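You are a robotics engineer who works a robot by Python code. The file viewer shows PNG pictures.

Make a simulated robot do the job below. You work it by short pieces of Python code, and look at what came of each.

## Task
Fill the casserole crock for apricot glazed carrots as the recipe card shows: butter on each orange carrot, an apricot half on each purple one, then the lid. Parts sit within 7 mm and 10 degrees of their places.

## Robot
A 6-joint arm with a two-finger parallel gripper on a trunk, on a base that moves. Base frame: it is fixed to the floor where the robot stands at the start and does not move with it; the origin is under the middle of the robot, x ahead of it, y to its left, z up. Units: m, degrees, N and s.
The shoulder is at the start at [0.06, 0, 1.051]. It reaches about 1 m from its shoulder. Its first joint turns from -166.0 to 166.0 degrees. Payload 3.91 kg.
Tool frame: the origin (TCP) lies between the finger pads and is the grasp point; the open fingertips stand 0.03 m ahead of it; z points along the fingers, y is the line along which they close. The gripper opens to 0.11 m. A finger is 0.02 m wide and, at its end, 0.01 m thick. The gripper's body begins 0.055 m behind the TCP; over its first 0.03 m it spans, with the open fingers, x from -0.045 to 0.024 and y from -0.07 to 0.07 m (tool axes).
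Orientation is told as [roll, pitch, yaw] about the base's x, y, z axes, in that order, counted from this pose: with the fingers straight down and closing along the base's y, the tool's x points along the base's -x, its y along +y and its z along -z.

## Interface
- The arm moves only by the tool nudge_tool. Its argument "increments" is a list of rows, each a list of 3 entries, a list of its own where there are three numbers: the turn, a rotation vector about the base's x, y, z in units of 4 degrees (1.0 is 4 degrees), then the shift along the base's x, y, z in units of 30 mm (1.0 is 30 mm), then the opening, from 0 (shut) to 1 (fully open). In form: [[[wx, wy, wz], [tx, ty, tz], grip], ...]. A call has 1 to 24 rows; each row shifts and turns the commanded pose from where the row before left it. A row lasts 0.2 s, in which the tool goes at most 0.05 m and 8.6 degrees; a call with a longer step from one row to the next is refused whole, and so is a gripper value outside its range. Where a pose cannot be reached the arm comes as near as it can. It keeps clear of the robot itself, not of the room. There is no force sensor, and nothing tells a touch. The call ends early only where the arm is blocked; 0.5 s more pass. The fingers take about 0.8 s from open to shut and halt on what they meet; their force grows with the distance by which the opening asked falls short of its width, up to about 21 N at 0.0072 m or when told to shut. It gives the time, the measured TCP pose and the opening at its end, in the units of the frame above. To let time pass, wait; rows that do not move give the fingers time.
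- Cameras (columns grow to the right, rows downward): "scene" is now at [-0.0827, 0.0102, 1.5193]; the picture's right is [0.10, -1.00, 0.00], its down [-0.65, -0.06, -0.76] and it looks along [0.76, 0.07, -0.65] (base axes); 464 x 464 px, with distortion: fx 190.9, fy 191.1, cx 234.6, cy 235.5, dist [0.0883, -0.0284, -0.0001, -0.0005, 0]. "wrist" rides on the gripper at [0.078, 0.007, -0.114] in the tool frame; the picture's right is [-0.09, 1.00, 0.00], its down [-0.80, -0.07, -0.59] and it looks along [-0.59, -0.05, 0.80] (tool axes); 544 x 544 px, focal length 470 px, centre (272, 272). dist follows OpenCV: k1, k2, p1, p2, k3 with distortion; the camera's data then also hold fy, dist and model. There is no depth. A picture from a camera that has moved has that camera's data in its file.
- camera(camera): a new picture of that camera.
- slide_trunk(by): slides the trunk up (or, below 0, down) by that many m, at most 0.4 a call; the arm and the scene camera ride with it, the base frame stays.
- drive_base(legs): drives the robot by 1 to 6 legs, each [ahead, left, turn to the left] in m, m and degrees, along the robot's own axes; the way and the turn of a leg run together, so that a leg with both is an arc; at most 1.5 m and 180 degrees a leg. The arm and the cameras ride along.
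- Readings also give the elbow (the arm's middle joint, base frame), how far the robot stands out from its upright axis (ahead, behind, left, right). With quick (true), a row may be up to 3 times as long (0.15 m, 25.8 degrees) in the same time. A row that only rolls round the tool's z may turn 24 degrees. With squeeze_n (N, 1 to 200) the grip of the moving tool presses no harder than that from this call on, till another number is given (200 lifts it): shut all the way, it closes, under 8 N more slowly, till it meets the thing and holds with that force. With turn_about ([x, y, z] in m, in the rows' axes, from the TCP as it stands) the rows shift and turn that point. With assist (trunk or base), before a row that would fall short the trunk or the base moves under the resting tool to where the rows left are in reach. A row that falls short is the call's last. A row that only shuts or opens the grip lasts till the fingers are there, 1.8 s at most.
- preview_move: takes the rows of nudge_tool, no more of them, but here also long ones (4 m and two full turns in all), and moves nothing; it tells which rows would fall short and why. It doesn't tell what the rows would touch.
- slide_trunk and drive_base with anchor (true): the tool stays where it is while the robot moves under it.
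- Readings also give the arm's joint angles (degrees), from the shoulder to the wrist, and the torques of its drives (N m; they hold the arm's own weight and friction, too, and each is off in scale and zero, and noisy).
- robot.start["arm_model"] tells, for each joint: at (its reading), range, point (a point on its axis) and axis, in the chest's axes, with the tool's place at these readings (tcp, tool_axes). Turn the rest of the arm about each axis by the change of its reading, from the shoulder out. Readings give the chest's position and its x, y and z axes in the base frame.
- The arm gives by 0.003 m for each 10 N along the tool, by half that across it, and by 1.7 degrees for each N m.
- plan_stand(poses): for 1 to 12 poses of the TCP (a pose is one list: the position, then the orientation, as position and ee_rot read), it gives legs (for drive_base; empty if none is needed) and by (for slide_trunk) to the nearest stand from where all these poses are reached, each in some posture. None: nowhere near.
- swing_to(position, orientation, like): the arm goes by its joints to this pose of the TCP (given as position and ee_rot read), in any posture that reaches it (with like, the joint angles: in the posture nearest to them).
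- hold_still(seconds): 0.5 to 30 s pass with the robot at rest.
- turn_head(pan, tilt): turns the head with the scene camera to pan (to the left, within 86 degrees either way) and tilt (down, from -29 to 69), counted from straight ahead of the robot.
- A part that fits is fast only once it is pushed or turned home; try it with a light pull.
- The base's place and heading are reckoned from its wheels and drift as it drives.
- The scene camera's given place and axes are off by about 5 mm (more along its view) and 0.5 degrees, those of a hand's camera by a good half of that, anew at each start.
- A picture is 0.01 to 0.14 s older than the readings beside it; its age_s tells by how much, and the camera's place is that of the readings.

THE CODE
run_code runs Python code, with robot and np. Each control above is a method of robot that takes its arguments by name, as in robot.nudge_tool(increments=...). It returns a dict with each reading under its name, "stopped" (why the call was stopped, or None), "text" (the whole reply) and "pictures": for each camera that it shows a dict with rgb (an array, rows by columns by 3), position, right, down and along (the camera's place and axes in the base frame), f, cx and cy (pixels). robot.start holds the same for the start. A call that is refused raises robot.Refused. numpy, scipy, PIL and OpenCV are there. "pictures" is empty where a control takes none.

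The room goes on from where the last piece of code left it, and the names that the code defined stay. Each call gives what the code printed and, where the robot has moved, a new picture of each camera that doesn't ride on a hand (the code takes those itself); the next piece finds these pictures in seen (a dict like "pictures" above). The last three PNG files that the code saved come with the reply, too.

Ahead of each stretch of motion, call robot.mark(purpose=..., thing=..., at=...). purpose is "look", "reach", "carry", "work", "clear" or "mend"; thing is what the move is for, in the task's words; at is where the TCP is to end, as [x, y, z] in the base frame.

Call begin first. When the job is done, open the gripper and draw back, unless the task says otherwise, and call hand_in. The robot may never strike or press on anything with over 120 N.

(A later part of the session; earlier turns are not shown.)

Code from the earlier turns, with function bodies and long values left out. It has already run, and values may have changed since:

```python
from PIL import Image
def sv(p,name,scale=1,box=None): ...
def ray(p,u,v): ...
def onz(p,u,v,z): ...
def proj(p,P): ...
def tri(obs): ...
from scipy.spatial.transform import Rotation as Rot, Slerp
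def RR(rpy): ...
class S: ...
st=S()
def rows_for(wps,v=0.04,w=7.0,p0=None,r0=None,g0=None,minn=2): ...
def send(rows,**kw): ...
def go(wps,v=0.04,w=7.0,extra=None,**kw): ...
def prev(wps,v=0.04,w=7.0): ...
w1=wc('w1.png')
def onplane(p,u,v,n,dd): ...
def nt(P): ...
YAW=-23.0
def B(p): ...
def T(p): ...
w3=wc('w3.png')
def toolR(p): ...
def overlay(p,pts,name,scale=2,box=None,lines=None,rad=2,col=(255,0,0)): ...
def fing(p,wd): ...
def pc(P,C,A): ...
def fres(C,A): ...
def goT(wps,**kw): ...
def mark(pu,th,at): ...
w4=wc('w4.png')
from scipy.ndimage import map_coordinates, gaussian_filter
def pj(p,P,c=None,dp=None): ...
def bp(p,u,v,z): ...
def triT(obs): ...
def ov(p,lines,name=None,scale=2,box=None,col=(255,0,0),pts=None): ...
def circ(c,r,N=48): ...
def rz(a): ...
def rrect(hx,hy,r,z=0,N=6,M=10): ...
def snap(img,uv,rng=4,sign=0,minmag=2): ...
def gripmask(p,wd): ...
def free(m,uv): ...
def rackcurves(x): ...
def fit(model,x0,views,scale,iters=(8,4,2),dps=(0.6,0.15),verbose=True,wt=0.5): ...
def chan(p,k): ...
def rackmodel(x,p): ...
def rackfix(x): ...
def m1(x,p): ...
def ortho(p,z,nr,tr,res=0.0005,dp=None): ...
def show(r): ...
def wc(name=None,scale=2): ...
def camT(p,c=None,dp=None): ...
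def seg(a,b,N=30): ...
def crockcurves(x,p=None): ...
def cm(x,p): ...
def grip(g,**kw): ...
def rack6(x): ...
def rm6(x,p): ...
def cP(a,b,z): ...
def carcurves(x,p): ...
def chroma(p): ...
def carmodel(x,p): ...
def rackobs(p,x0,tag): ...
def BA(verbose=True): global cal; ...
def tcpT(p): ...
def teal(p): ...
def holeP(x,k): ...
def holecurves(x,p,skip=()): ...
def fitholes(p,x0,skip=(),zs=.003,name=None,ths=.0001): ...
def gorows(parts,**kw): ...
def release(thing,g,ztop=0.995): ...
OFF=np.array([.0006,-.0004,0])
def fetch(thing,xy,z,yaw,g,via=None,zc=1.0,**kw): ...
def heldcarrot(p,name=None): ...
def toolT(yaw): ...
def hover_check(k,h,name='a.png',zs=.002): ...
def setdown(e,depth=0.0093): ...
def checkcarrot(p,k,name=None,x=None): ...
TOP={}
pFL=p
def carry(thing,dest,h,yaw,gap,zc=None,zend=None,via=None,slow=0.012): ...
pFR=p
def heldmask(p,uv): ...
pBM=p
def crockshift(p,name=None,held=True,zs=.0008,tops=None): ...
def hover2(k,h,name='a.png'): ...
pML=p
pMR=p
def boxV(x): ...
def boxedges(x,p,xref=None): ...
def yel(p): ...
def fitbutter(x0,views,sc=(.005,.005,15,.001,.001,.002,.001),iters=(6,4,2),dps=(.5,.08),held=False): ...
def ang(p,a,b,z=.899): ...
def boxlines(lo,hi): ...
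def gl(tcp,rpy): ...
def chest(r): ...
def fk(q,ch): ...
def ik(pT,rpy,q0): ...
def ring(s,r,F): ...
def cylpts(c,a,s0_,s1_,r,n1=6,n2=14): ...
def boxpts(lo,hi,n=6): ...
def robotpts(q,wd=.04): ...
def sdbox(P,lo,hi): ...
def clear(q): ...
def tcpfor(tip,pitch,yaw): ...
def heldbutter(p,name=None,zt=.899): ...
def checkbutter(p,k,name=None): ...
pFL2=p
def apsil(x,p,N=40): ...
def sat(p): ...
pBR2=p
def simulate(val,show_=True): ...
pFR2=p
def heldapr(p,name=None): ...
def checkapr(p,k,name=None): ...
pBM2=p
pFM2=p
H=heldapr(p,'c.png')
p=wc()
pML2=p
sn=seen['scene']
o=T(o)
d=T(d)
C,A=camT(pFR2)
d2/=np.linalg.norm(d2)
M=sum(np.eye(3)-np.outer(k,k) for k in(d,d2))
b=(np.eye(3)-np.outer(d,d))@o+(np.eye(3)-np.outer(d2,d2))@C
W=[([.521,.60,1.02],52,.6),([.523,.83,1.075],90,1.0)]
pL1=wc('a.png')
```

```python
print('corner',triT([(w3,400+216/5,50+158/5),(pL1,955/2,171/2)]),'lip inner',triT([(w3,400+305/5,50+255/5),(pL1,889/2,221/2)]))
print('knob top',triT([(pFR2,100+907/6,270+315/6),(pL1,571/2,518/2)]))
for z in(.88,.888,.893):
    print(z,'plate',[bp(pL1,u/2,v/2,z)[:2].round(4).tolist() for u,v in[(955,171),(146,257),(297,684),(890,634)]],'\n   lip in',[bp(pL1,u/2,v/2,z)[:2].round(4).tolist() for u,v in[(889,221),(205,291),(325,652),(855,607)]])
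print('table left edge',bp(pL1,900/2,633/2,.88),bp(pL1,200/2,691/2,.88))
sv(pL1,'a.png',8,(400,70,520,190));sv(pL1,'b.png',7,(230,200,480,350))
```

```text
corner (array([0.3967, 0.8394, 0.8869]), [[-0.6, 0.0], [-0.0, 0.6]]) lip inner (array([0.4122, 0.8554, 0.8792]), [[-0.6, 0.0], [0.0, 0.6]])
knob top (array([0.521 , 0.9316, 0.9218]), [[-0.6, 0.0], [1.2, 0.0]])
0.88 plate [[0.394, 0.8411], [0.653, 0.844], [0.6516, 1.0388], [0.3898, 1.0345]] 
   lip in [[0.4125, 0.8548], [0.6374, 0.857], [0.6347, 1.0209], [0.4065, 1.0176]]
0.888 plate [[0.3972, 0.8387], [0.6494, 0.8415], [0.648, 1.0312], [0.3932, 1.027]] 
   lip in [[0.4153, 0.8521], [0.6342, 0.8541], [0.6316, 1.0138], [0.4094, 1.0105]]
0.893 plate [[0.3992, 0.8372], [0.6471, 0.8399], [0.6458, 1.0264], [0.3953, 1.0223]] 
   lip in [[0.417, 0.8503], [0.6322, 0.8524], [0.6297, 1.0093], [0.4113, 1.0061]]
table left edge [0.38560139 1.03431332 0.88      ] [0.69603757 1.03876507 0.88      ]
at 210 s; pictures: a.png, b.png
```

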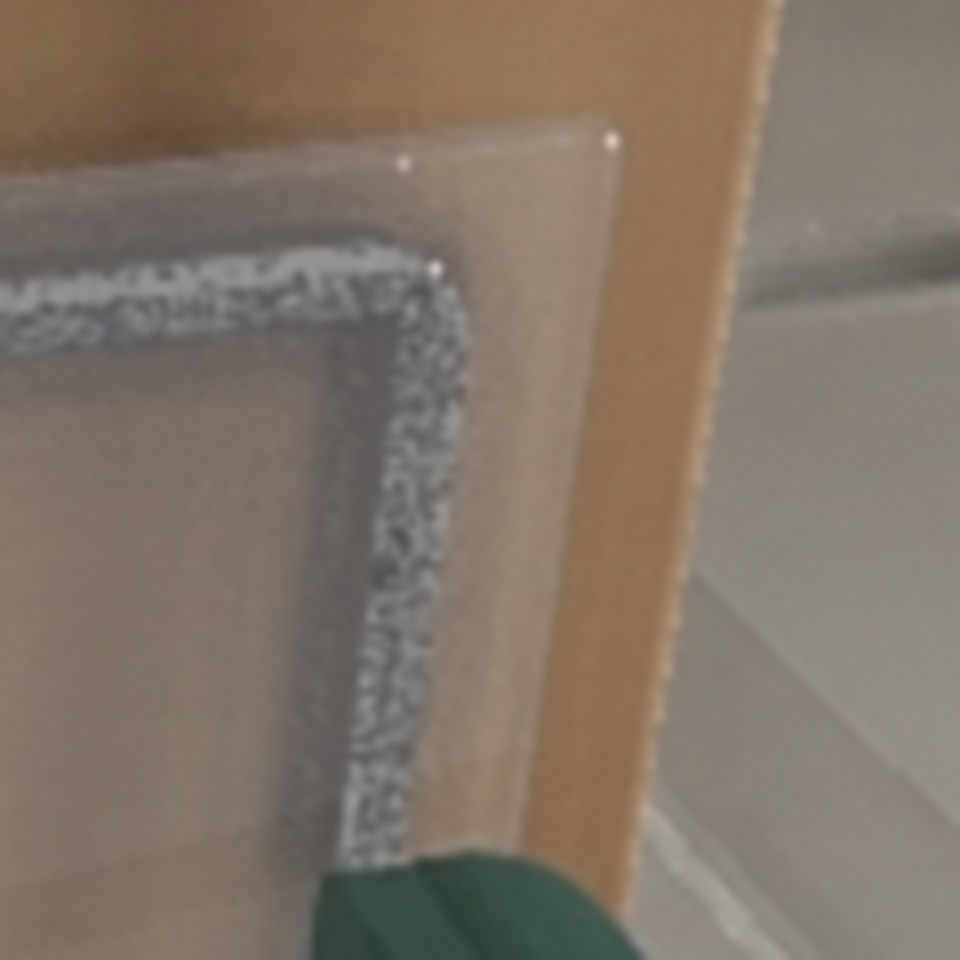

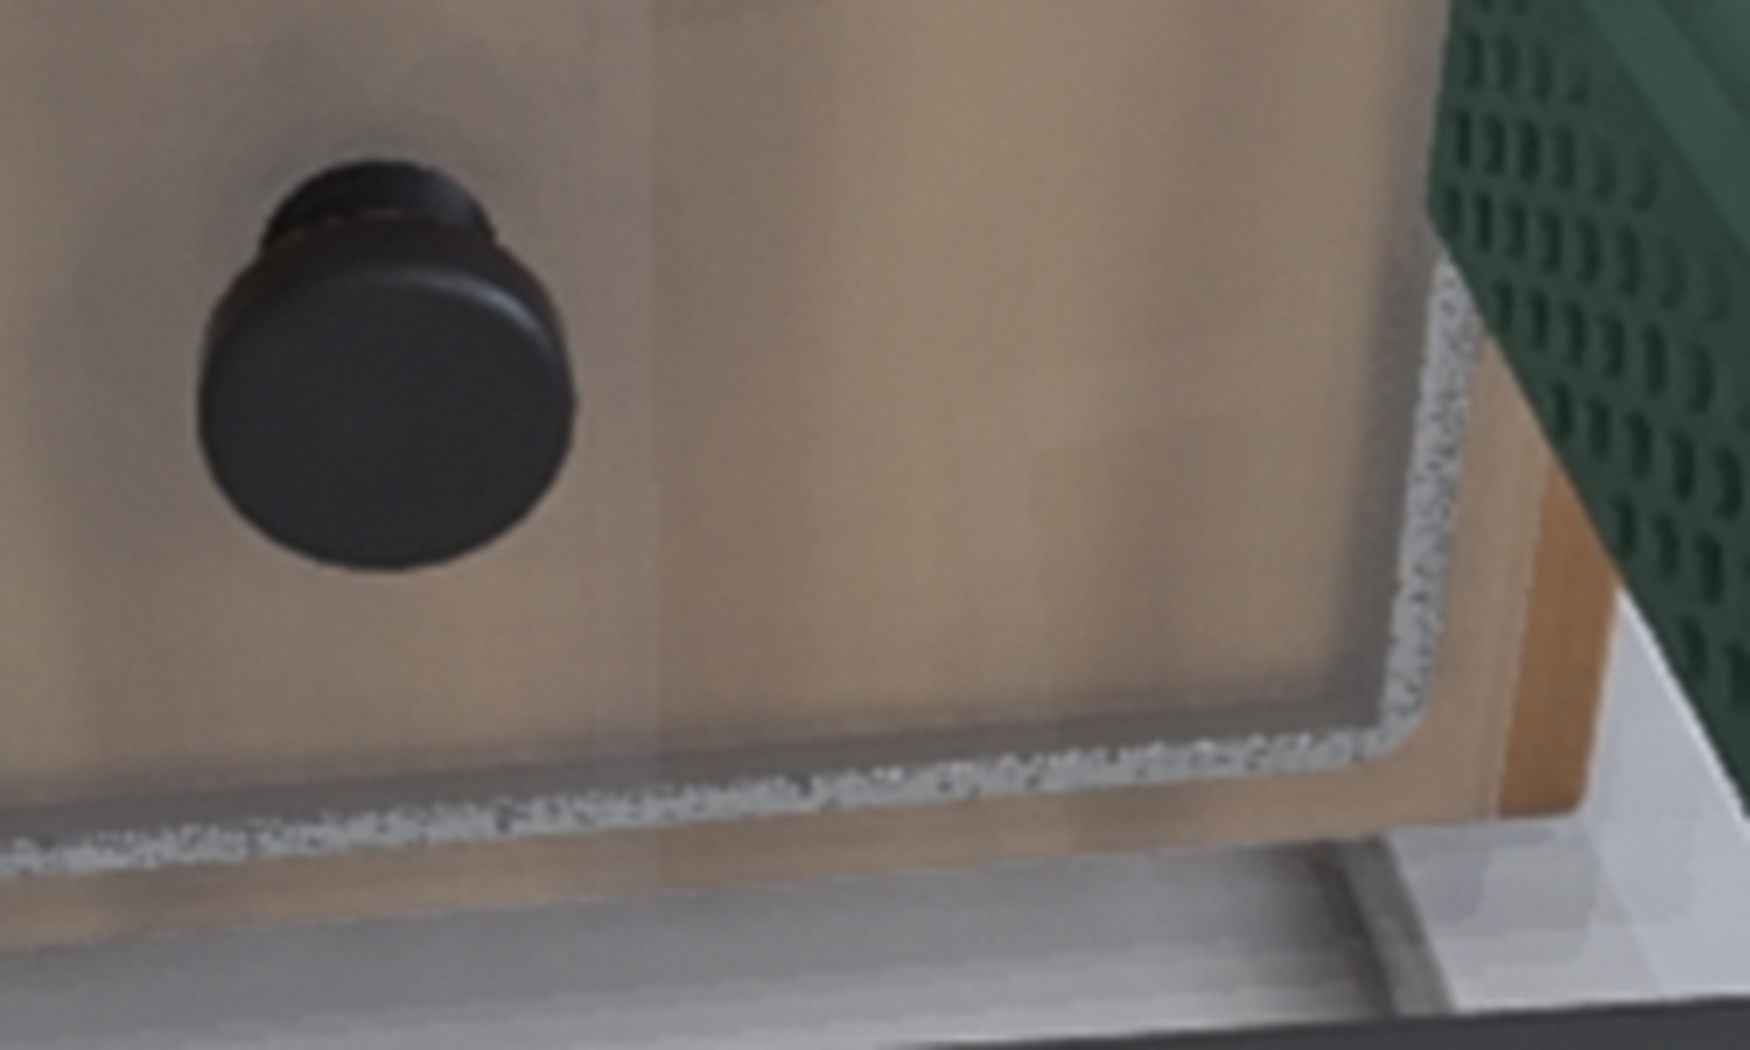

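```python
def rimlines(x,p):
    cx,cy,z,yaw,hx,hy,r=x;Rz=rz(yaw);C,A=camT(p);c=np.array([cx,cy,z]);Cl=Rz.T@(C-c);out={}
    for k,(a,b,ax) in {'F':((-hx,-hy+.022,0),(-hx,hy-.022,0),0),'B':((hx,-hy+.022,0),(hx,hy-.022,0),0),'R':((-hx+.022,-hy,0),(hx-.022,-hy,0),1),'L':((-hx+.022,hy,0),(hx-.022,hy,0),1)}.items():
        P=seg(a,b,40);d=np.array([P[0,ax]-Cl[ax],-Cl[2]]);d/=np.linalg.norm(d);nr=np.array([-d[1],d[0]])*np.sign(d[0])
        P[:,ax]+=r*nr[0];P[:,2]+=r*nr[1];out[k]=P@Rz.T+c
    return out
RV=[(pFL,'F'),(pFR,'FR'),(pFM2,'F'),(pBR2,'BR'),(pBM,'B'),(pBM2,'B'),(pML,'L'),(pMR,'R'),(pFR2,'RL'),(pFL2,'FL'),(pML2,'L'),(w1,'RLB')]
def rimmodel(x,p):
    ks=[k for q,k in RV if q is p][0];L=rimlines(x,p);out=[]
    for k in ks:
        keep=None
        inner=(k=='L' and p is pML) or (k=='R' and p is pFR2) or k=='F'
        if k in'RL' and not inner: keep=abs(L[k][:,0]-x[0])>.048
        out.append((L[k],chan(p,'rgbf'),0,keep))
    return out
xr2,E=fit(rimmodel,[.522,.4755,.946,.9,.094,.126,.003],[q for q,_ in RV],[.004,.004,.004,1,.003,.003,.0005],iters=(8,4,2),dps=(.5,.08))
o=Image.new('RGB',(544*4,544*3))
for i,(q,k) in enumerate(RV): o.paste(ov(q,[rimlines(xr2,q)[j] for j in k],None,1,pts=E[i]),(i%4*544,i//4*544))
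o.save('a.png')
def lidcurves(x):
    cx,cy,z,yaw,hx,hy,w_=x;out=[]
    for a,b in[(hx,hy),(hx-w_,hy-w_)]:
        out+=[seg((-hx+.015,s*b,0),(hx-.015,s*b,0),40) for s in(-1,1)]+[seg((s*a,-hy+.015,0),(s*a,hy-.015,0),30) for s in(-1,1)]
    return [c@rz(yaw).T+[cx,cy,z] for c in out]
def blu(p):
    if 'blu' not in p: p['blu']=gaussian_filter(p['rgb'][...,2].astype(float),0.6)
    return p['blu']
xl,E=fit(lambda x,p:[(c,blu(p),0,None) for c in lidcurves(x)],[.5225,.934,.886,.8,.1175,.0855,.0055],[pL1,w3,w4],[.004,.004,.004,1,.003,.003,.001],iters=(3,2,2),dps=(.5,.12))
ov(pL1,lidcurves(xl),'b.png',pts=E[0]);
```

```text
n 386 med 0.18 x [0.5236, 0.475, 0.9486, 0.851, 0.0931, 0.1266, 0.0021] 
  sd [0.0004, 0.0002, 0.0007, 0.0344, 0.0003, 0.0002, 0.0003] 
  dp [[-0.23, -0.0, -0.07, -0.0, 0.02, 0.01], [-0.07, -1.3, 0.53, -0.09, -0.01, -0.09], [0.29, 0.0, 0.08, 0.0, -0.02, -0.01], [0.2, -1.39, 0.71, -0.09, -0.04, -0.09], [0.49, 0.01, 0.39, 0.01, -0.05, -0.01], [-0.31, -0.0, -0.37, -0.03, 0.04, 0.02], [-0.03, 2.33, -0.26, 0.16, 0.01, 0.09], [0.0, -0.14, 0.12, -0.02, -0.0, -0.0], [-0.04, 2.63, -0.52, -0.38, 0.02, 0.0], [0.01, -1.3, -0.42, -0.12, 0.02, 0.01], [0.01, -0.36, -0.25, -0.04, 0.02, -0.02], [-0.35, -0.46, 0.01, -0.08, 0.07, -0.06]]
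n 342 med 0.23 x [0.5216, 0.9346, 0.8855, 0.6298, 0.1181, 0.0863, 0.0055] 
  sd [0.0007, 0.0011, 0.0014, 0.0871, 0.0006, 0.0004, 0.0001] 
  dp [[-0.01, 0.18, 0.09, 0.02, 0.13, -0.04], [0.02, -0.26, -0.13, -0.1, 0.01, -0.03], [-0.0, 0.07, 0.05, 0.02, -0.01, 0.01]]
at 210 s; pictures: b.png
```

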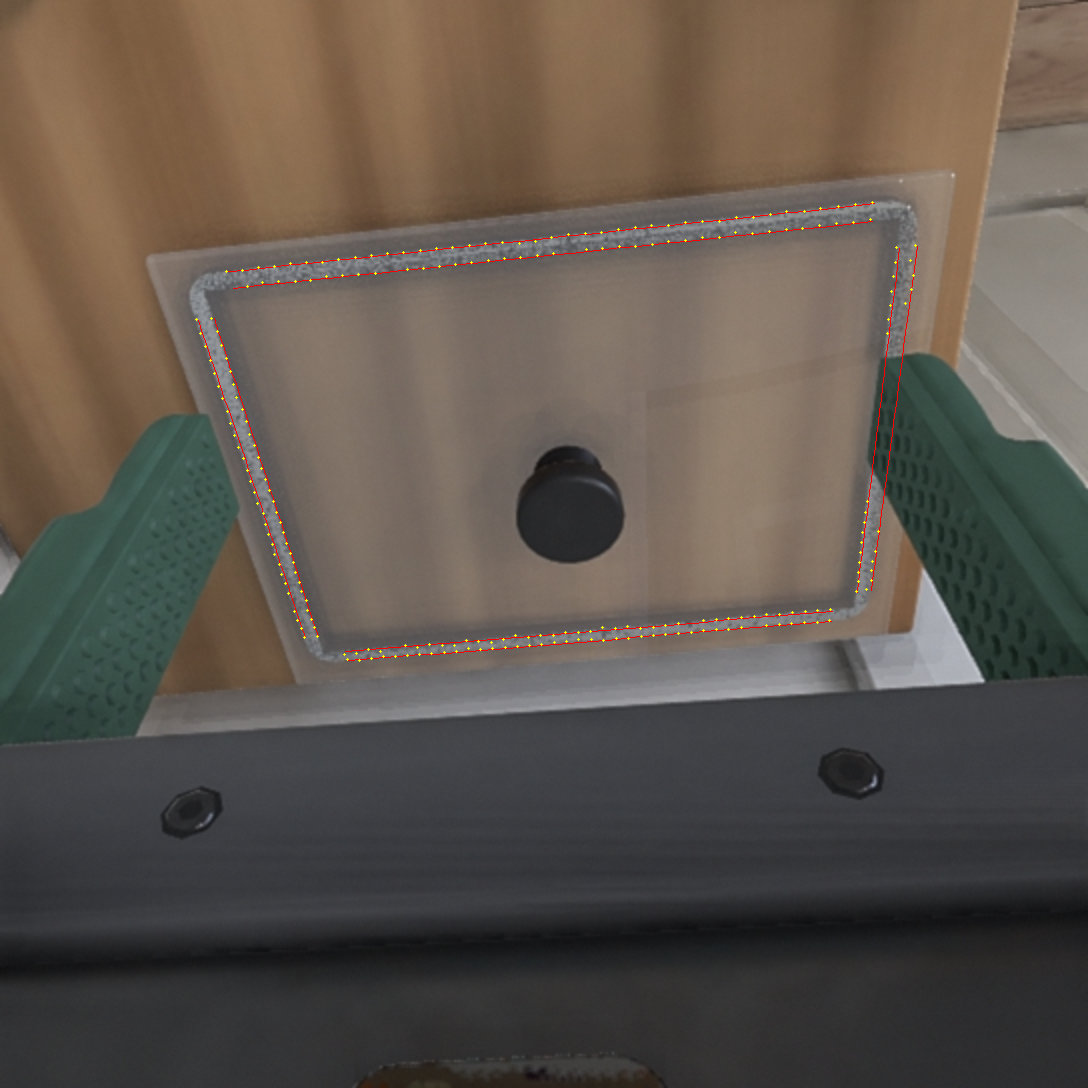

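```python
def rimlines(x,p):
    cx,cy,z,yaw,hx,hy,r,fw=x;Rz=rz(yaw);C,A=camT(p);c=np.array([cx,cy,z-r]);Cl=Rz.T@(C-c);out={}
    for k,(a,b,ax) in {'F':((-hx,-hy+.022,0),(-hx,hy-.022,0),0),'B':((hx,-hy+.022,0),(hx,hy-.022,0),0),'R':((-hx+.022,-hy,0),(hx-.022,-hy,0),1),'L':((-hx+.022,hy,0),(hx-.022,hy,0),1)}.items():
        P=seg(a,b,40);d=np.array([P[0,ax]-Cl[ax],-Cl[2]]);d/=np.linalg.norm(d);sg=np.sign(d[0]);nr=np.array([-d[1],d[0]])*sg
        P[:,ax]+=r*nr[0]+sg*fw;P[:,2]+=r*nr[1];out[k]=P@Rz.T+c
    return out
xr2,E=fit(rimmodel,[.522,.4755,.949,.9,.094,.126,.002,.002],[q for q,_ in RV],[.004,.004,.004,1,.003,.003,.001,.002],iters=(5,3,2),dps=(.5,.08))
o=Image.new('RGB',(544*4,544*3))
for i,(q,k) in enumerate(RV): o.paste(ov(q,[rimlines(xr2,q)[j] for j in k],None,1,pts=E[i]),(i%4*544,i//4*544))
o.resize((1632,1224),Image.LANCZOS).save('a.png')
```

```text
n 392 med 0.13 x [0.5226, 0.475, 0.9518, 0.8149, 0.0929, 0.1259, 0.0032, -0.0003] 
  sd [0.0004, 0.0002, 0.0007, 0.0335, 0.0003, 0.0002, 0.0009, 0.0007] 
  dp [[-0.24, -0.0, -0.07, 0.0, 0.02, -0.02], [0.01, -0.05, 0.03, 0.02, 0.0, -0.08], [0.25, 0.0, 0.07, 0.01, -0.02, -0.04], [0.29, 0.08, 0.19, 0.01, -0.04, -0.02], [0.42, 0.01, 0.34, -0.01, -0.05, 0.01], [-0.28, -0.0, -0.33, -0.02, 0.04, 0.02], [-0.02, 1.14, -0.13, 0.08, 0.01, 0.05], [0.0, -0.25, 0.2, -0.03, 0.01, 0.01], [-0.01, 0.95, 0.14, -0.08, -0.03, 0.05], [-0.03, -1.22, -0.41, -0.11, 0.02, 0.01], [0.0, -0.24, -0.16, -0.03, 0.04, -0.05], [-0.42, -0.41, 0.09, -0.07, 0.06, -0.08]]
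at 210 s; pictures: a.png
```

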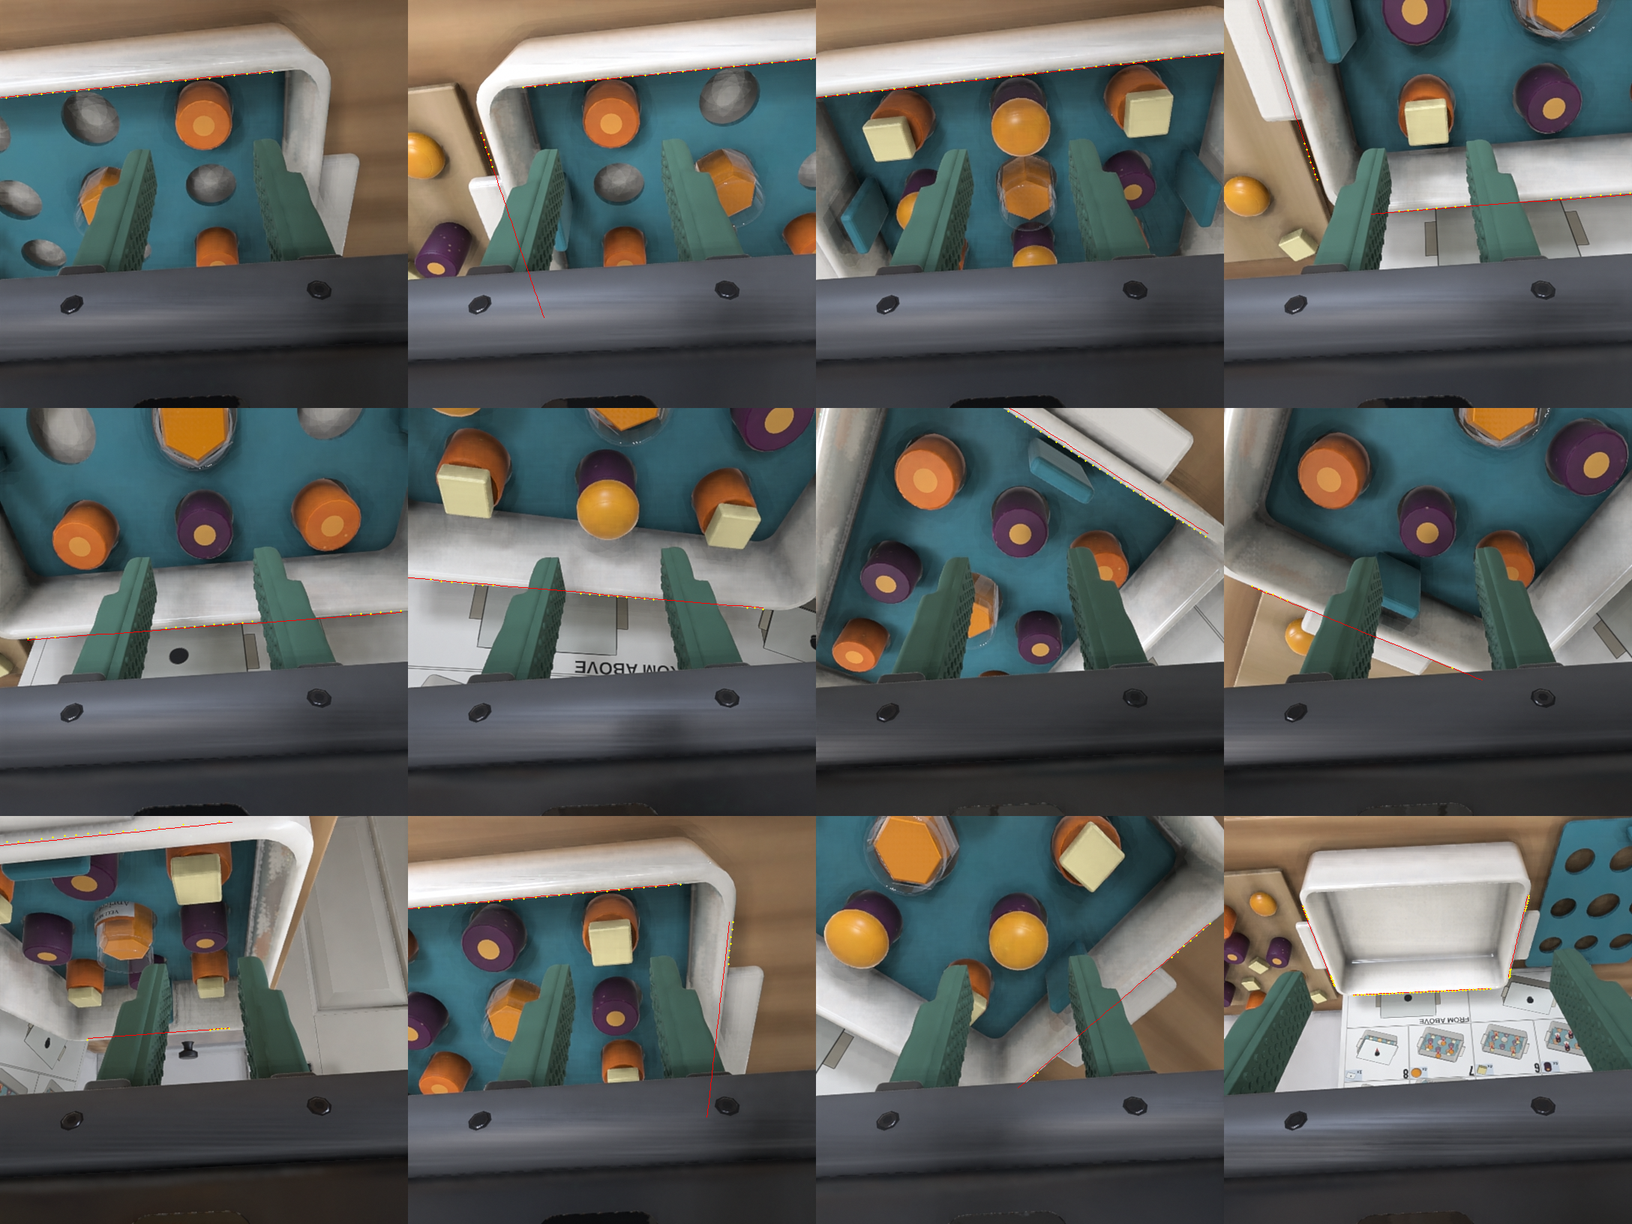

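```python
GL=np.array([.5214,.9335,.931])-[.0003,0,0]
W=[([.5213,.915,1.0],90.4,.65),(GL+[0,0,.04],90.6,.55),(GL,90.6,.53,.018)]
simulate(W)
gorows([('p',W),('g',0.0)])
pL2=wc('a.png')
```

```text
[0.523 0.845 1.062] [-48.  46.  55.  -0.  79. -41.] {}
[0.522 0.874 1.036] [-50.  50.  52.  -0.  78. -39.] {}
[0.522 0.904 1.01 ] [-52.  54.  49.  -0.  77. -38.] {}
[0.521 0.928 0.979] [-53.  58.  46.  -0.  76. -37.] {'lwall': (0.03, 'housing')}
[0.521 0.934 0.958] [-53.  60.  46.  -0.  74. -37.] {'lwall': (0.025, 'housing')}
[0.521 0.934 0.94 ] [-53.  61.  46.  -0.  72. -37.] {'lwall': (0.025, 'housing')}
[0.521 0.934 0.931] [-53.  62.  47.  -0.  71. -37.] {'lwall': (0.025, 'housing')}
7 every row is in reach
t 212.5 cmd [0.5211 0.9335 0.931 ] [ 0.   0.  90.6] d(mm) [0.  2.7 0.6] [0.4 0.1 0.1] w 0.0374 stop None 
   J [-53.0, 62.0, 0.0, 46.2, 0.2, 72.1, -37.0] tq [0.16, -35.17, 0.3, -12.74, -1.16, 0.14, -0.15]
   cam-cmd [ 2.4  1.5 -0.8] [-0.13  0.26  0.15]
at 213 s; pictures: scene, a.png
```

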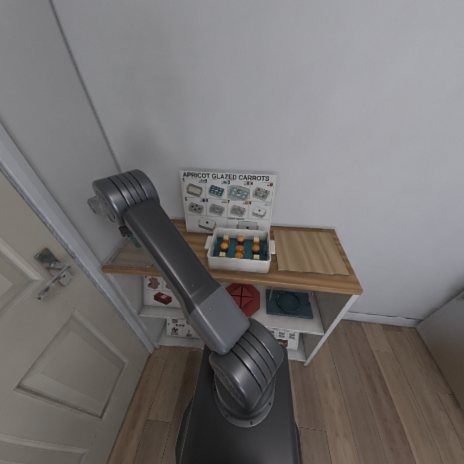

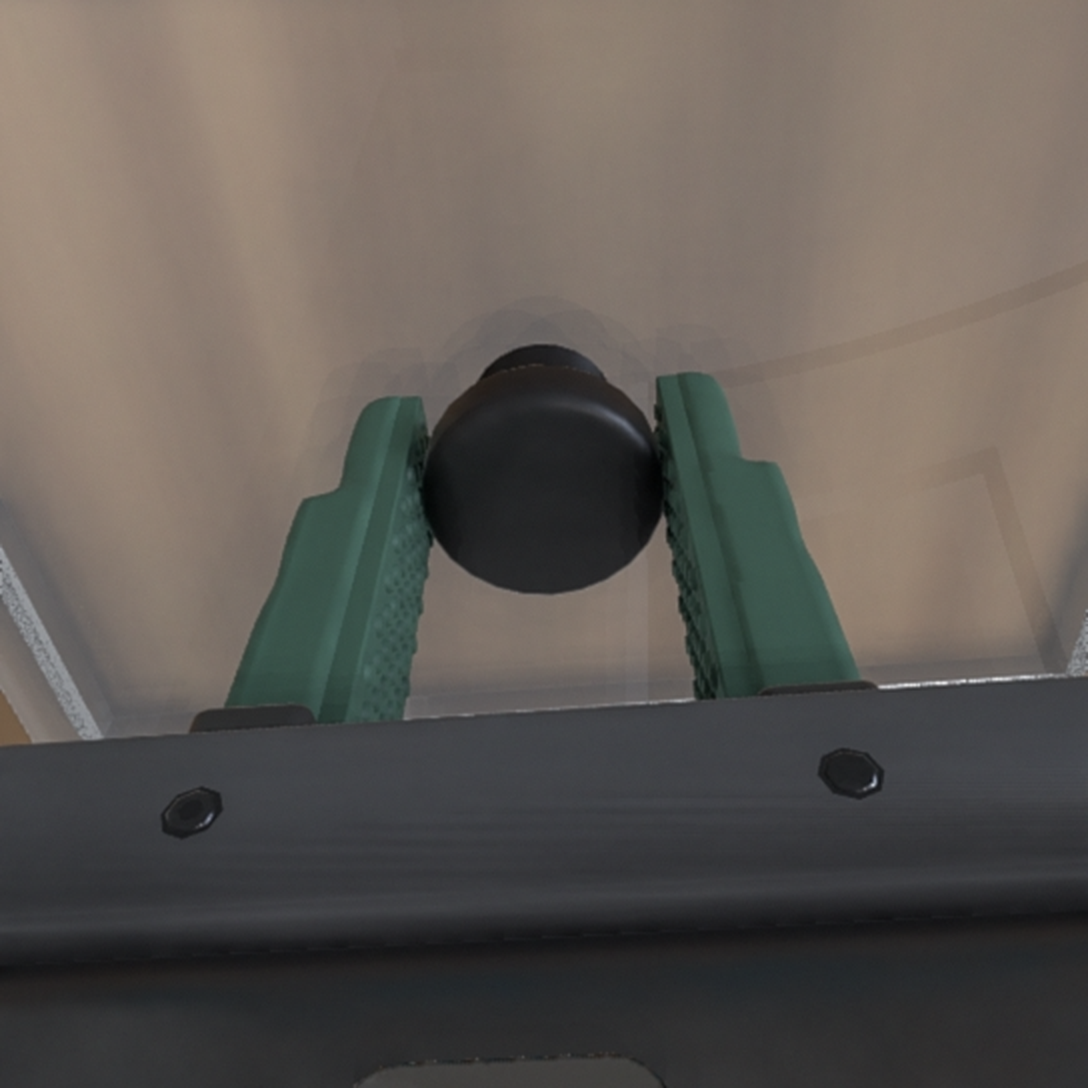

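```python
def lidcur2(x):
    cx,cy,z,yaw,hx,hy,w_=x;out=[]
    for a in(hx,hx-w_): out+=[seg((s*a,.02,0),(s*a,hy-.008,0),40) for s in(-1,1)]
    return [c@rz(yaw).T+[cx,cy,z] for c in out]
xl2,E=fit(lambda x,p:[(c,blu(p),0,None) for c in lidcur2(x)],xl,[pL2],[.004,.0003,.0003,.5,.0001,.0001,.0001],iters=(5,3,2),dps=(.01,.001))
def knobc(x,p):
    C,A=camT(p);d=np.arctan2(C[1]-x[1],C[0]-x[0]);out=[]
    for a0,a1,z,r in[(120,240,.9205,x[2]),(-35,35,.9115,x[2])]:
        a=d+np.radians(np.linspace(a0,a1,24));out.append(np.c_[x[0]+r*np.cos(a),x[1]+r*np.sin(a),np.full(24,z)])
    return out
xk,E2=fit(lambda x,p:[(knobc(x,p)[0],chan(p,'gray'),0,None)],[.5216,.934,.018],[pL2],[.004,.004,.0003],iters=(6,3,2),dps=(.01,.001))
ov(pL2,lidcurves(xl2)+knobc(xk,pL2),'a.png',pts=np.r_[E[0],E2[0]])
o,Rt=tcpT(pL2);print('tcp',o,'yaw',np.degrees(np.arctan2(-Rt[1,0],-Rt[0,0])),'lip centre in hand',Rt.T@(xl2[:3]-o),'knob',Rt.T@(np.array([xk[0],xk[1],.92])-o))
DL=np.array([.5225,.4751,.931+.0657])-OFF
WL=[(GL+[0,0,.015],90.6,0,.01),(GL+[0,-.002,.04],90.6,0,.025),([.495,.875,1.015],89,0,.032),([.47,.80,1.025],72,0,.032),([.47,.62,1.025],18,0,.032),(DL+[-.006,.025,.028],1.5,0,.032),(DL+[0,0,.022],0.75,0,.02),(DL+[0,0,.011],.75,0,.012)]
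wps=[(B(w[0]),[0,0,YAW+w[1]])+tuple(w[2:]) for w in WL];rows,*_=rows_for(wps,w=6);pp=st.p.copy();R=st.R
for r in rows:
    pp=pp+np.array(r[1])*.03;R=Rot.from_rotvec(np.radians(np.array(r[0])*4))*R;yw=R.as_euler('xyz',degrees=True)[2]-YAW
    P=rrect(.097,.129,.001,-.05)@rz(yw).T+T(pp);Pc=P.copy();Pc[:,0]-=0.665+0.21*(P[:,2]-.982)-0.0165*(P[:,1]-.35)
    print(T(pp).round(3),round(yw),'card',sdbox(Pc,(0,.345,.88),(.012,.78,1.2)).min().round(3),'wall',(1.05-P[:,1].max()).round(3),'crock',sdbox(P,(.423,.325,.88),(.621,.628,.952)).min().round(3))
```

```text
n 81 med 0.02 x [0.5207, 0.9346, 0.8853, 0.445, 0.118, 0.0863, 0.0056] 
  sd [0.0002, 0.0003, 0.0001, 0.1369, 0.0001, 0.0001, 0.0001] 
  dp [[0.0, 0.0, 0.0, 0.0, -0.0, 0.0]]
n 32 med 0.03 x [0.521, 0.9338, 0.018] 
  sd [0.0001, 0.0002, 0.0002] 
  dp [[0.0, 0.0, -0.0, 0.0, -0.0, -0.0]]
tcp [0.52120699 0.93423539 0.93085958] yaw 90.69088112681305 lip centre in hand [-0.00046759  0.00027587  0.04553512] knob [0.00043148 0.0001557  0.01086089]
[0.521 0.934 0.936] 91 card 0.058 wall 0.018 crock 0.207
[0.521 0.934 0.946] 91 card 0.058 wall 0.018 crock 0.207
[0.521 0.932 0.971] 91 card 0.056 wall 0.02 crock 0.206
[0.51  0.908 0.989] 90 card 0.032 wall 0.045 crock 0.183
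[0.499 0.884 1.008] 89 card 0.026 wall 0.067 crock 0.158
[0.49  0.859 1.017] 85 card 0.042 wall 0.084 crock 0.125
[0.481 0.833 1.021] 79 card 0.053 wall 0.098 crock 0.088
[0.472 0.806 1.024] 73 card 0.055 wall 0.114 crock 0.053
[0.47  0.785 1.025] 67 card 0.045 wall 0.127 crock 0.029
[0.47  0.765 1.025] 61 card 0.028 wall 0.139 crock 0.023
[0.47  0.745 1.025] 55 card 0.026 wall 0.153 crock 0.023
[0.47  0.725 1.025] 49 card 0.027 wall 0.168 crock 0.023
[0.47  0.705 1.025] 43 card 0.029 wall 0.185 crock 0.023
[0.47  0.685 1.025] 37 card 0.034 wall 0.204 crock 0.023
[0.47  0.665 1.025] 31 card 0.04 wall 0.225 crock 0.023
[0.47  0.645 1.025] 25 card 0.047 wall 0.247 crock 0.023
[0.47  0.625 1.025] 20 card 0.056 wall 0.271 crock 0.023
[0.479 0.598 1.025] 15 card 0.056 wall 0.303 crock 0.023
[0.49  0.568 1.025] 11 card 0.052 wall 0.337 crock 0.023
[0.501 0.538 1.025] 7 card 0.05 wall 0.373 crock 0.023
[0.513 0.508 1.025] 3 card 0.047 wall 0.409 crock 0.023
[0.519 0.486 1.021] 1 card 0.044 wall 0.433 crock 0.019
[0.522 0.476 1.014] 1 card 0.04 wall 0.444 crock 0.012
[0.522 0.476 1.008] 1 card 0.038 wall 0.444 crock 0.006
at 213 s; pictures: a.png
```

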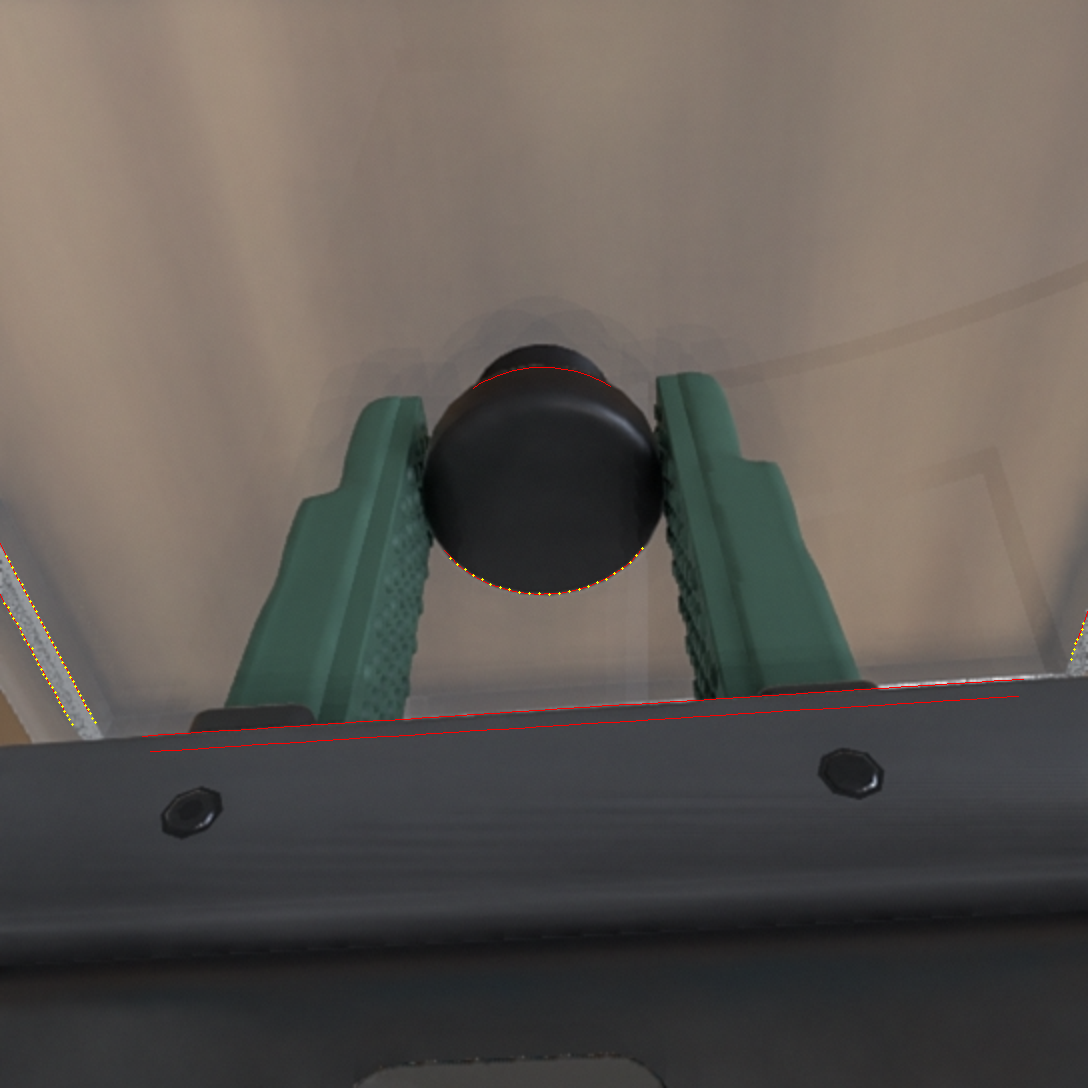

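```python
WL[-2]=(DL+[0,0,.022],0.9,0,.02);WL[-1]=(DL+[0,0,.011],.9,0,.012)
mark('carry','lid onto the crock',DL)
goT(WL,w=6.0)
pL3=wc('a.png')
```

```text
t 217.8 cmd [0.5219 0.4755 1.0077] [0.  0.  0.9] d(mm) [-0.6  0.   1. ] [0.2 0.1 0.2] w 0.0374 stop None 
   J [-14.0, 30.4, 0.0, 91.6, 0.3, 58.0, 13.5] tq [0.02, -24.24, 0.49, -13.34, -1.23, 0.0, -0.14]
   cam-cmd [ 0.4 -1.9  0.3] [0.17 0.11 0.2 ]
at 218 s; pictures: scene, a.png
```

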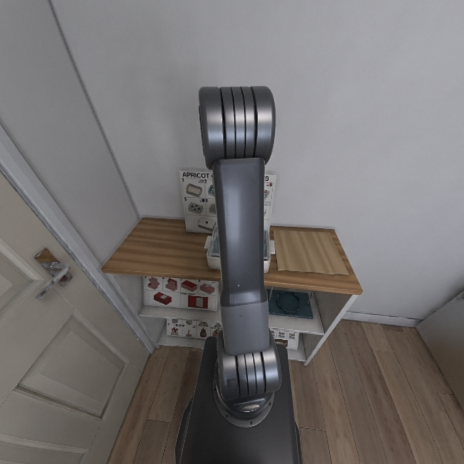

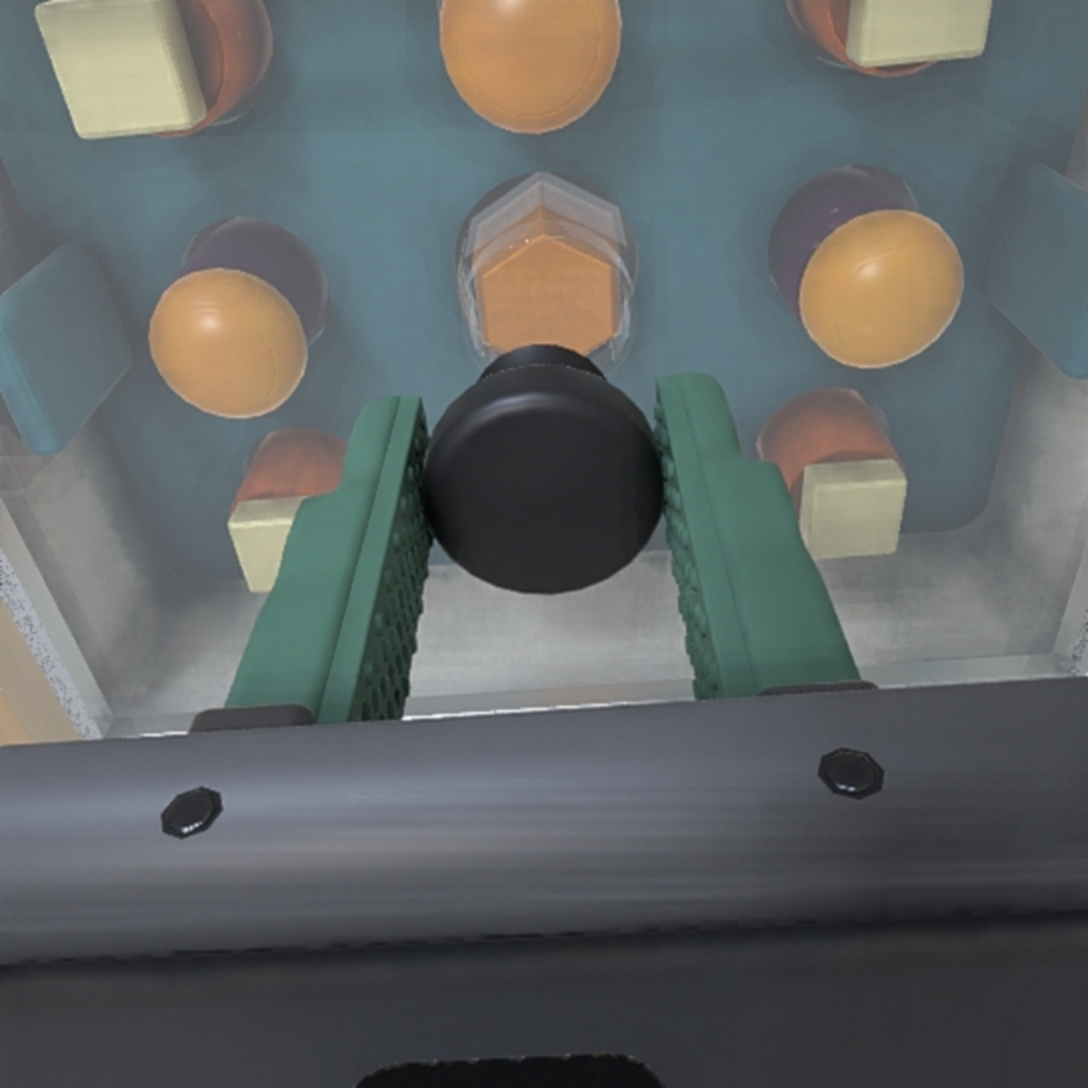

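```python
for k,c in[((1,1),(.5758,.5479)),((-1,-1),(.4674,.4056))]:
    x,E=fitbutter([*c,.9,.0108,.0108,.9333,.9233],[pL3],sc=(.005,.005,3,.0002,.0002,.0002,.0002),dps=(.01,.001));print(k,((x[:2]-c)*1000).round(1))
for k in[(0,1),(0,-1)]: checkapr(pL3,k)
o,Rt=tcpT(pL3);print('lip centre',o+Rt@[0,.0002,.0455],'yaw',np.degrees(np.arctan2(-Rt[1,0],-Rt[0,0])))
```

```text
n 40 med 0.14 x [0.5754, 0.5465, 1.2383, 0.0108, 0.0108, 0.9334, 0.9232] 
  sd [0.0002, 0.0002, 0.7517, 0.0002, 0.0002, 0.0002, 0.0002] 
  dp [[0.0, 0.0, -0.0, 0.0, 0.0, 0.0]]
(1, 1) [-0.4 -1.4]
n 58 med 0.17 x [0.4673, 0.4042, 1.7447, 0.0107, 0.0106, 0.9334, 0.9232] 
  sd [0.0001, 0.0001, 0.3954, 0.0001, 0.0001, 0.0002, 0.0002] 
  dp [[0.0, 0.0, 0.0, -0.0, -0.0, -0.0]]
(-1, -1) [-0.1 -1.4]
(0, 1) [0.5205 0.5462 0.9279 0.0164 0.0119] off mm [-0.3 -0.3]
(0, -1) [0.5224 0.4082 0.9278 0.0164 0.0118] off mm [0.2 1.7]
lip centre [0.52170057 0.47573615 0.9623762 ] yaw 1.0404085045254754
at 218 s; pictures: none, as the robot has not moved
```

```python
DL2=DL+[.0006,-.0008,0]
goT([(DL2+[0,0,.008],0.85,0,.005),(DL2+[0,0,-.0015],0.85,0,.005)])
pL4=wc('a.png')
```

```text
t 218.8 cmd [0.5225 0.4747 0.9952] [0.  0.  0.9] d(mm) [1.1 0.9 3.9] [0.3 0.1 0.2] w 0.0374 stop None 
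   J [-13.9, 31.4, 0.0, 91.9, 0.4, 56.6, 13.3] tq [-0.34, -18.33, 0.65, -9.97, -0.67, -0.02, -0.16]
   cam-cmd [ 1.7 -0.6  3. ] [0.32 0.12 0.28]
at 219 s; pictures: scene, a.png
```

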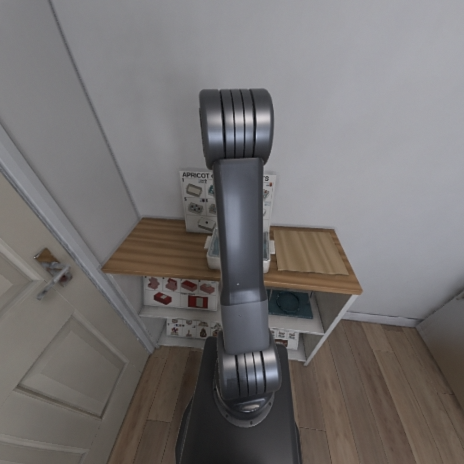

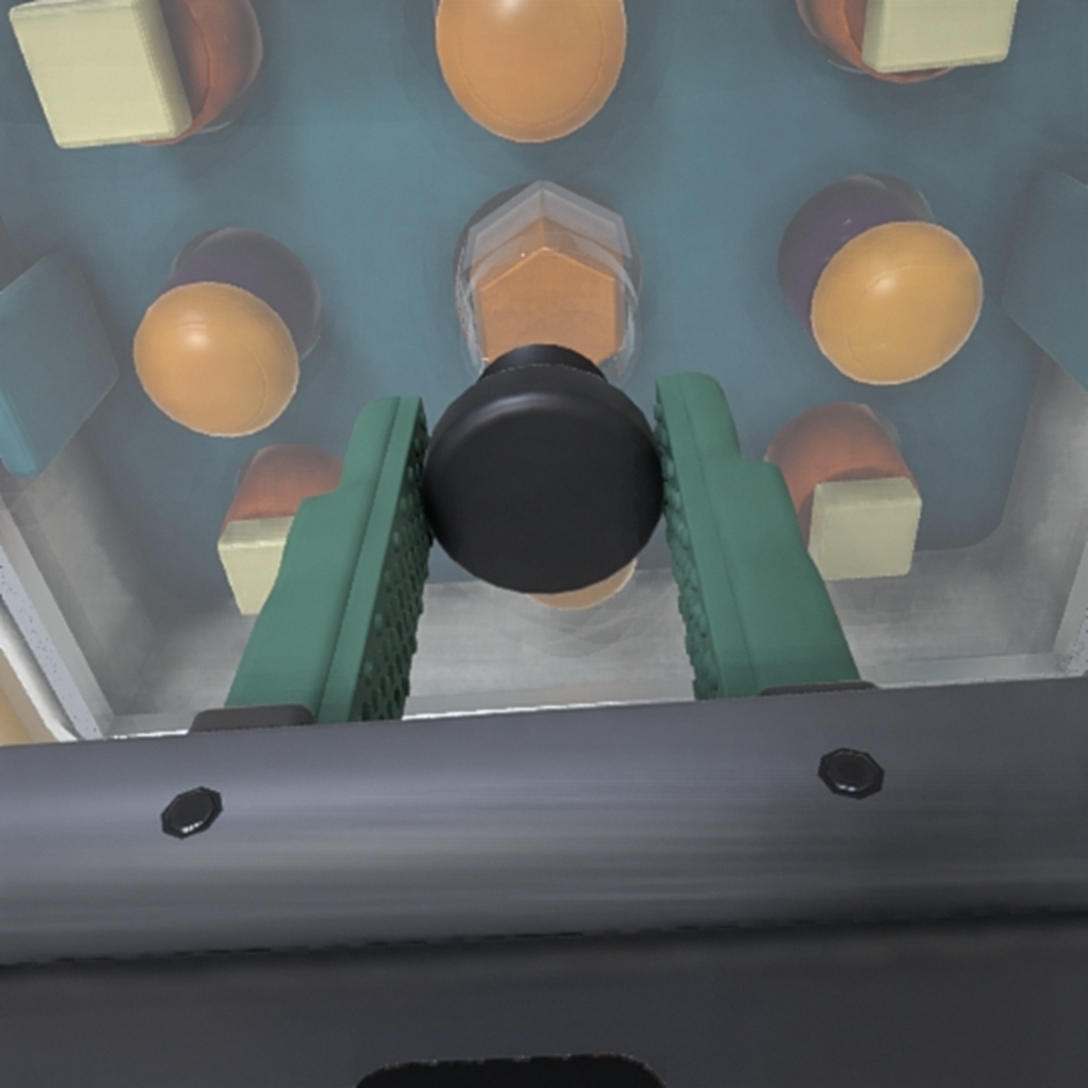

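```python
BUT={(1,1):(.5758,.5475),(-1,-1):(.4674,.4052),(-1,1):(.4658,.5465),(1,-1):(.5764,.4079)}
def allb(p):
    def m(x,p):
        out=[]
        for k,c in BUT.items():
            b0=np.array([*c,.9,.0108,.0108,.9334,.9232]);b=b0+[x[0],x[1],0,0,0,x[2],x[2]]
            out+=[(cu,yel(p),0,None) for cu in boxedges(b,p,b0)]
        return out
    x,E=fit(m,[0,0,0],[p],[.004,.004,.006],iters=(8,4,2),dps=(.01,.05));o,Rt=tcpT(p);print('   tcp relative to contents',(o-x).round(4),'glass underside',(o-x)[2]-.0455)
    return x
for p in(pL3,pL4,pFM2,pBM2): allb(p)
sv(pL4,'a.png',10,(0,240,110,380))
o,Rt=tcpT(pL4)
for z in(.9515,.953): print('rim outer seen',bp(pL4,2/2,640/2,z-.002),bp(pL4,62/2,738/2,z-.002))
```

```text
n 107 med 0.42 x [-0.0002, -0.0009, 0.0001] 
  sd [0.0002, 0.0002, 0.0001] 
  dp [[0.0, 0.0, -0.0, 0.01, -0.04, 0.01]]
   tcp relative to contents [0.522  0.4763 1.0077] glass underside 0.9622315697355271
n 117 med 0.43 x [0.0004, -0.0008, -0.002] 
  sd [0.0001, 0.0002, 0.0001] 
  dp [[-0.0, 0.0, 0.0, 0.0, -0.04, -0.03]]
   tcp relative to contents [0.5225 0.476  0.9985] glass underside 0.9530315332839981
n 128 med 0.43 x [-0.0006, -0.0007, -0.0003] 
  sd [0.0002, 0.0002, 0.0001] 
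  dp [[0.0, 0.0, 0.0, 0.02, 0.0, -0.03]]
   tcp relative to contents [0.4661 0.4774 1.0003] glass underside 0.9548370383770114
n 129 med 0.43 x [0.0017, -0.0004, -0.0009] 
  sd [0.0001, 0.0002, 0.0001] 
  dp [[-0.0, 0.0, 0.0, -0.04, -0.01, 0.05]]
   tcp relative to contents [0.569  0.4767 1.0006] glass underside 0.9551401988959821
rim outer seen [0.57438884 0.35204142 0.9495    ] [0.60627259 0.35337475 0.9495    ]
rim outer seen [0.57312243 0.35328134 0.951     ] [0.60469827 0.3546018  0.951     ]
at 219 s; pictures: a.png
```

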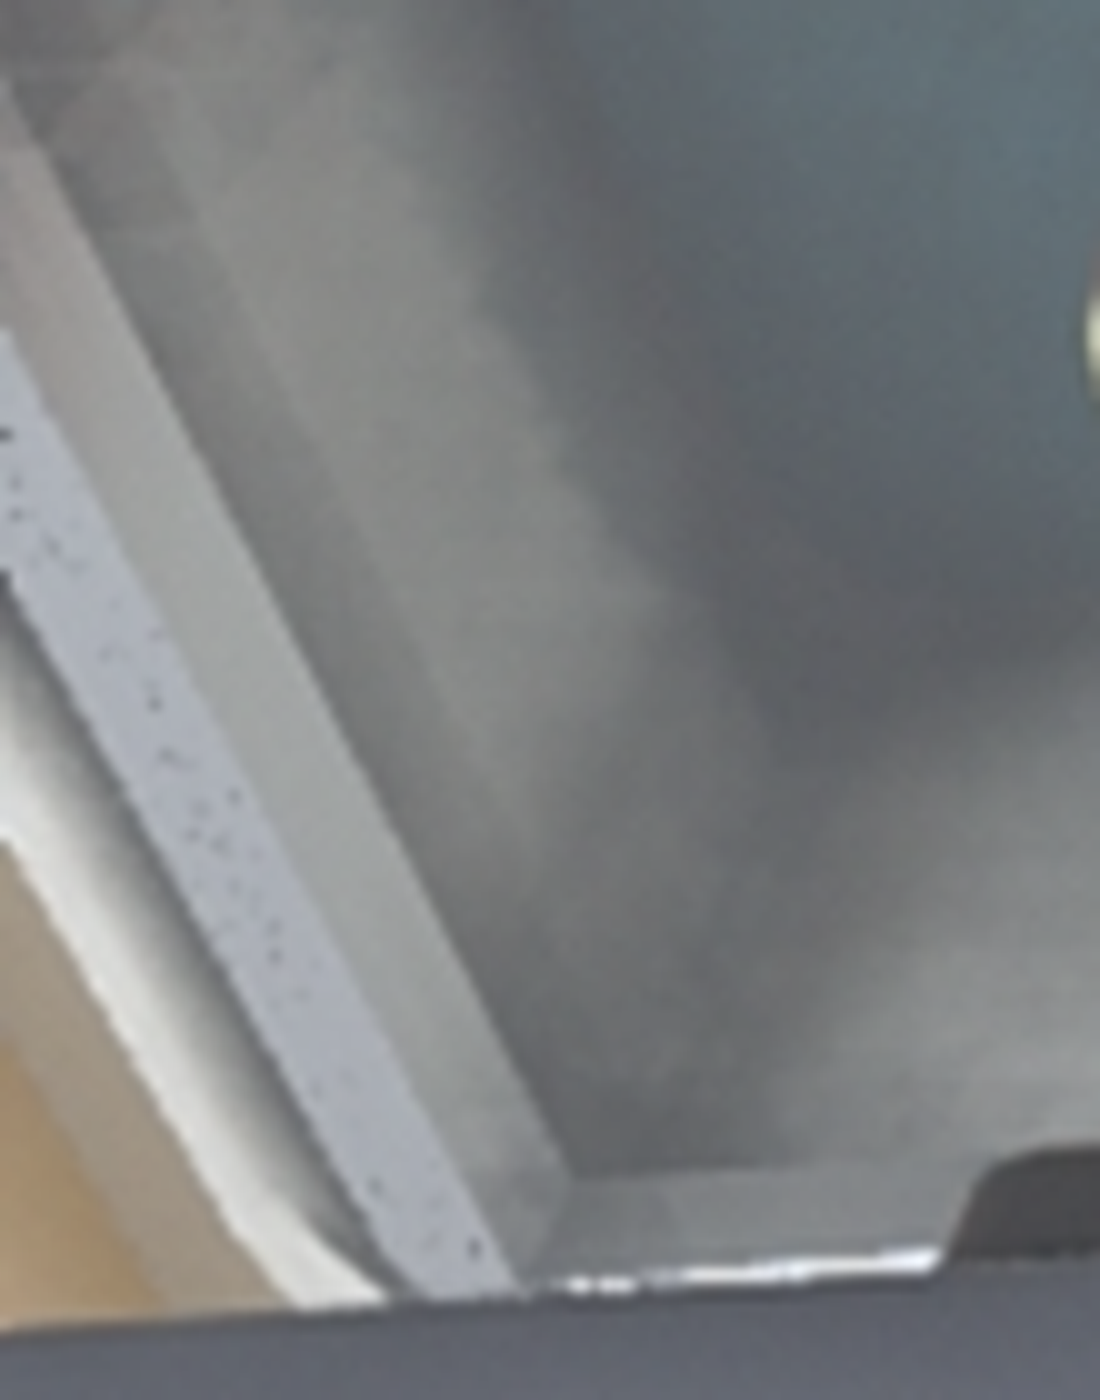

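```python
mark('clear','lid on the crock',[0.425,0.4755,1.15])
gorows([('g',0.6),('p',[(DL2+[0,0,.02],0.85,0.65,.02),(DL2+[0,0,.06],0.85,.8),([0.425,0.4755,1.15],0.85,1.0)])])
pE=wc('a.png')
```

```text
t 222.2 cmd [0.425  0.4755 1.15  ] [0.  0.  0.9] d(mm) [ 1.8 -0.2  1. ] [ 0.2  0.1 -0.1] w 0.1098 stop None 
   J [-18.0, 9.0, 0.0, 93.6, 0.3, 77.5, 18.0] tq [-0.07, -11.43, 0.47, -13.58, -1.09, 0.04, -0.18]
   cam-cmd [ 3.6 -0.3 -0. ] [ 0.15  0.12 -0.22]
at 222 s; pictures: scene, a.png
```

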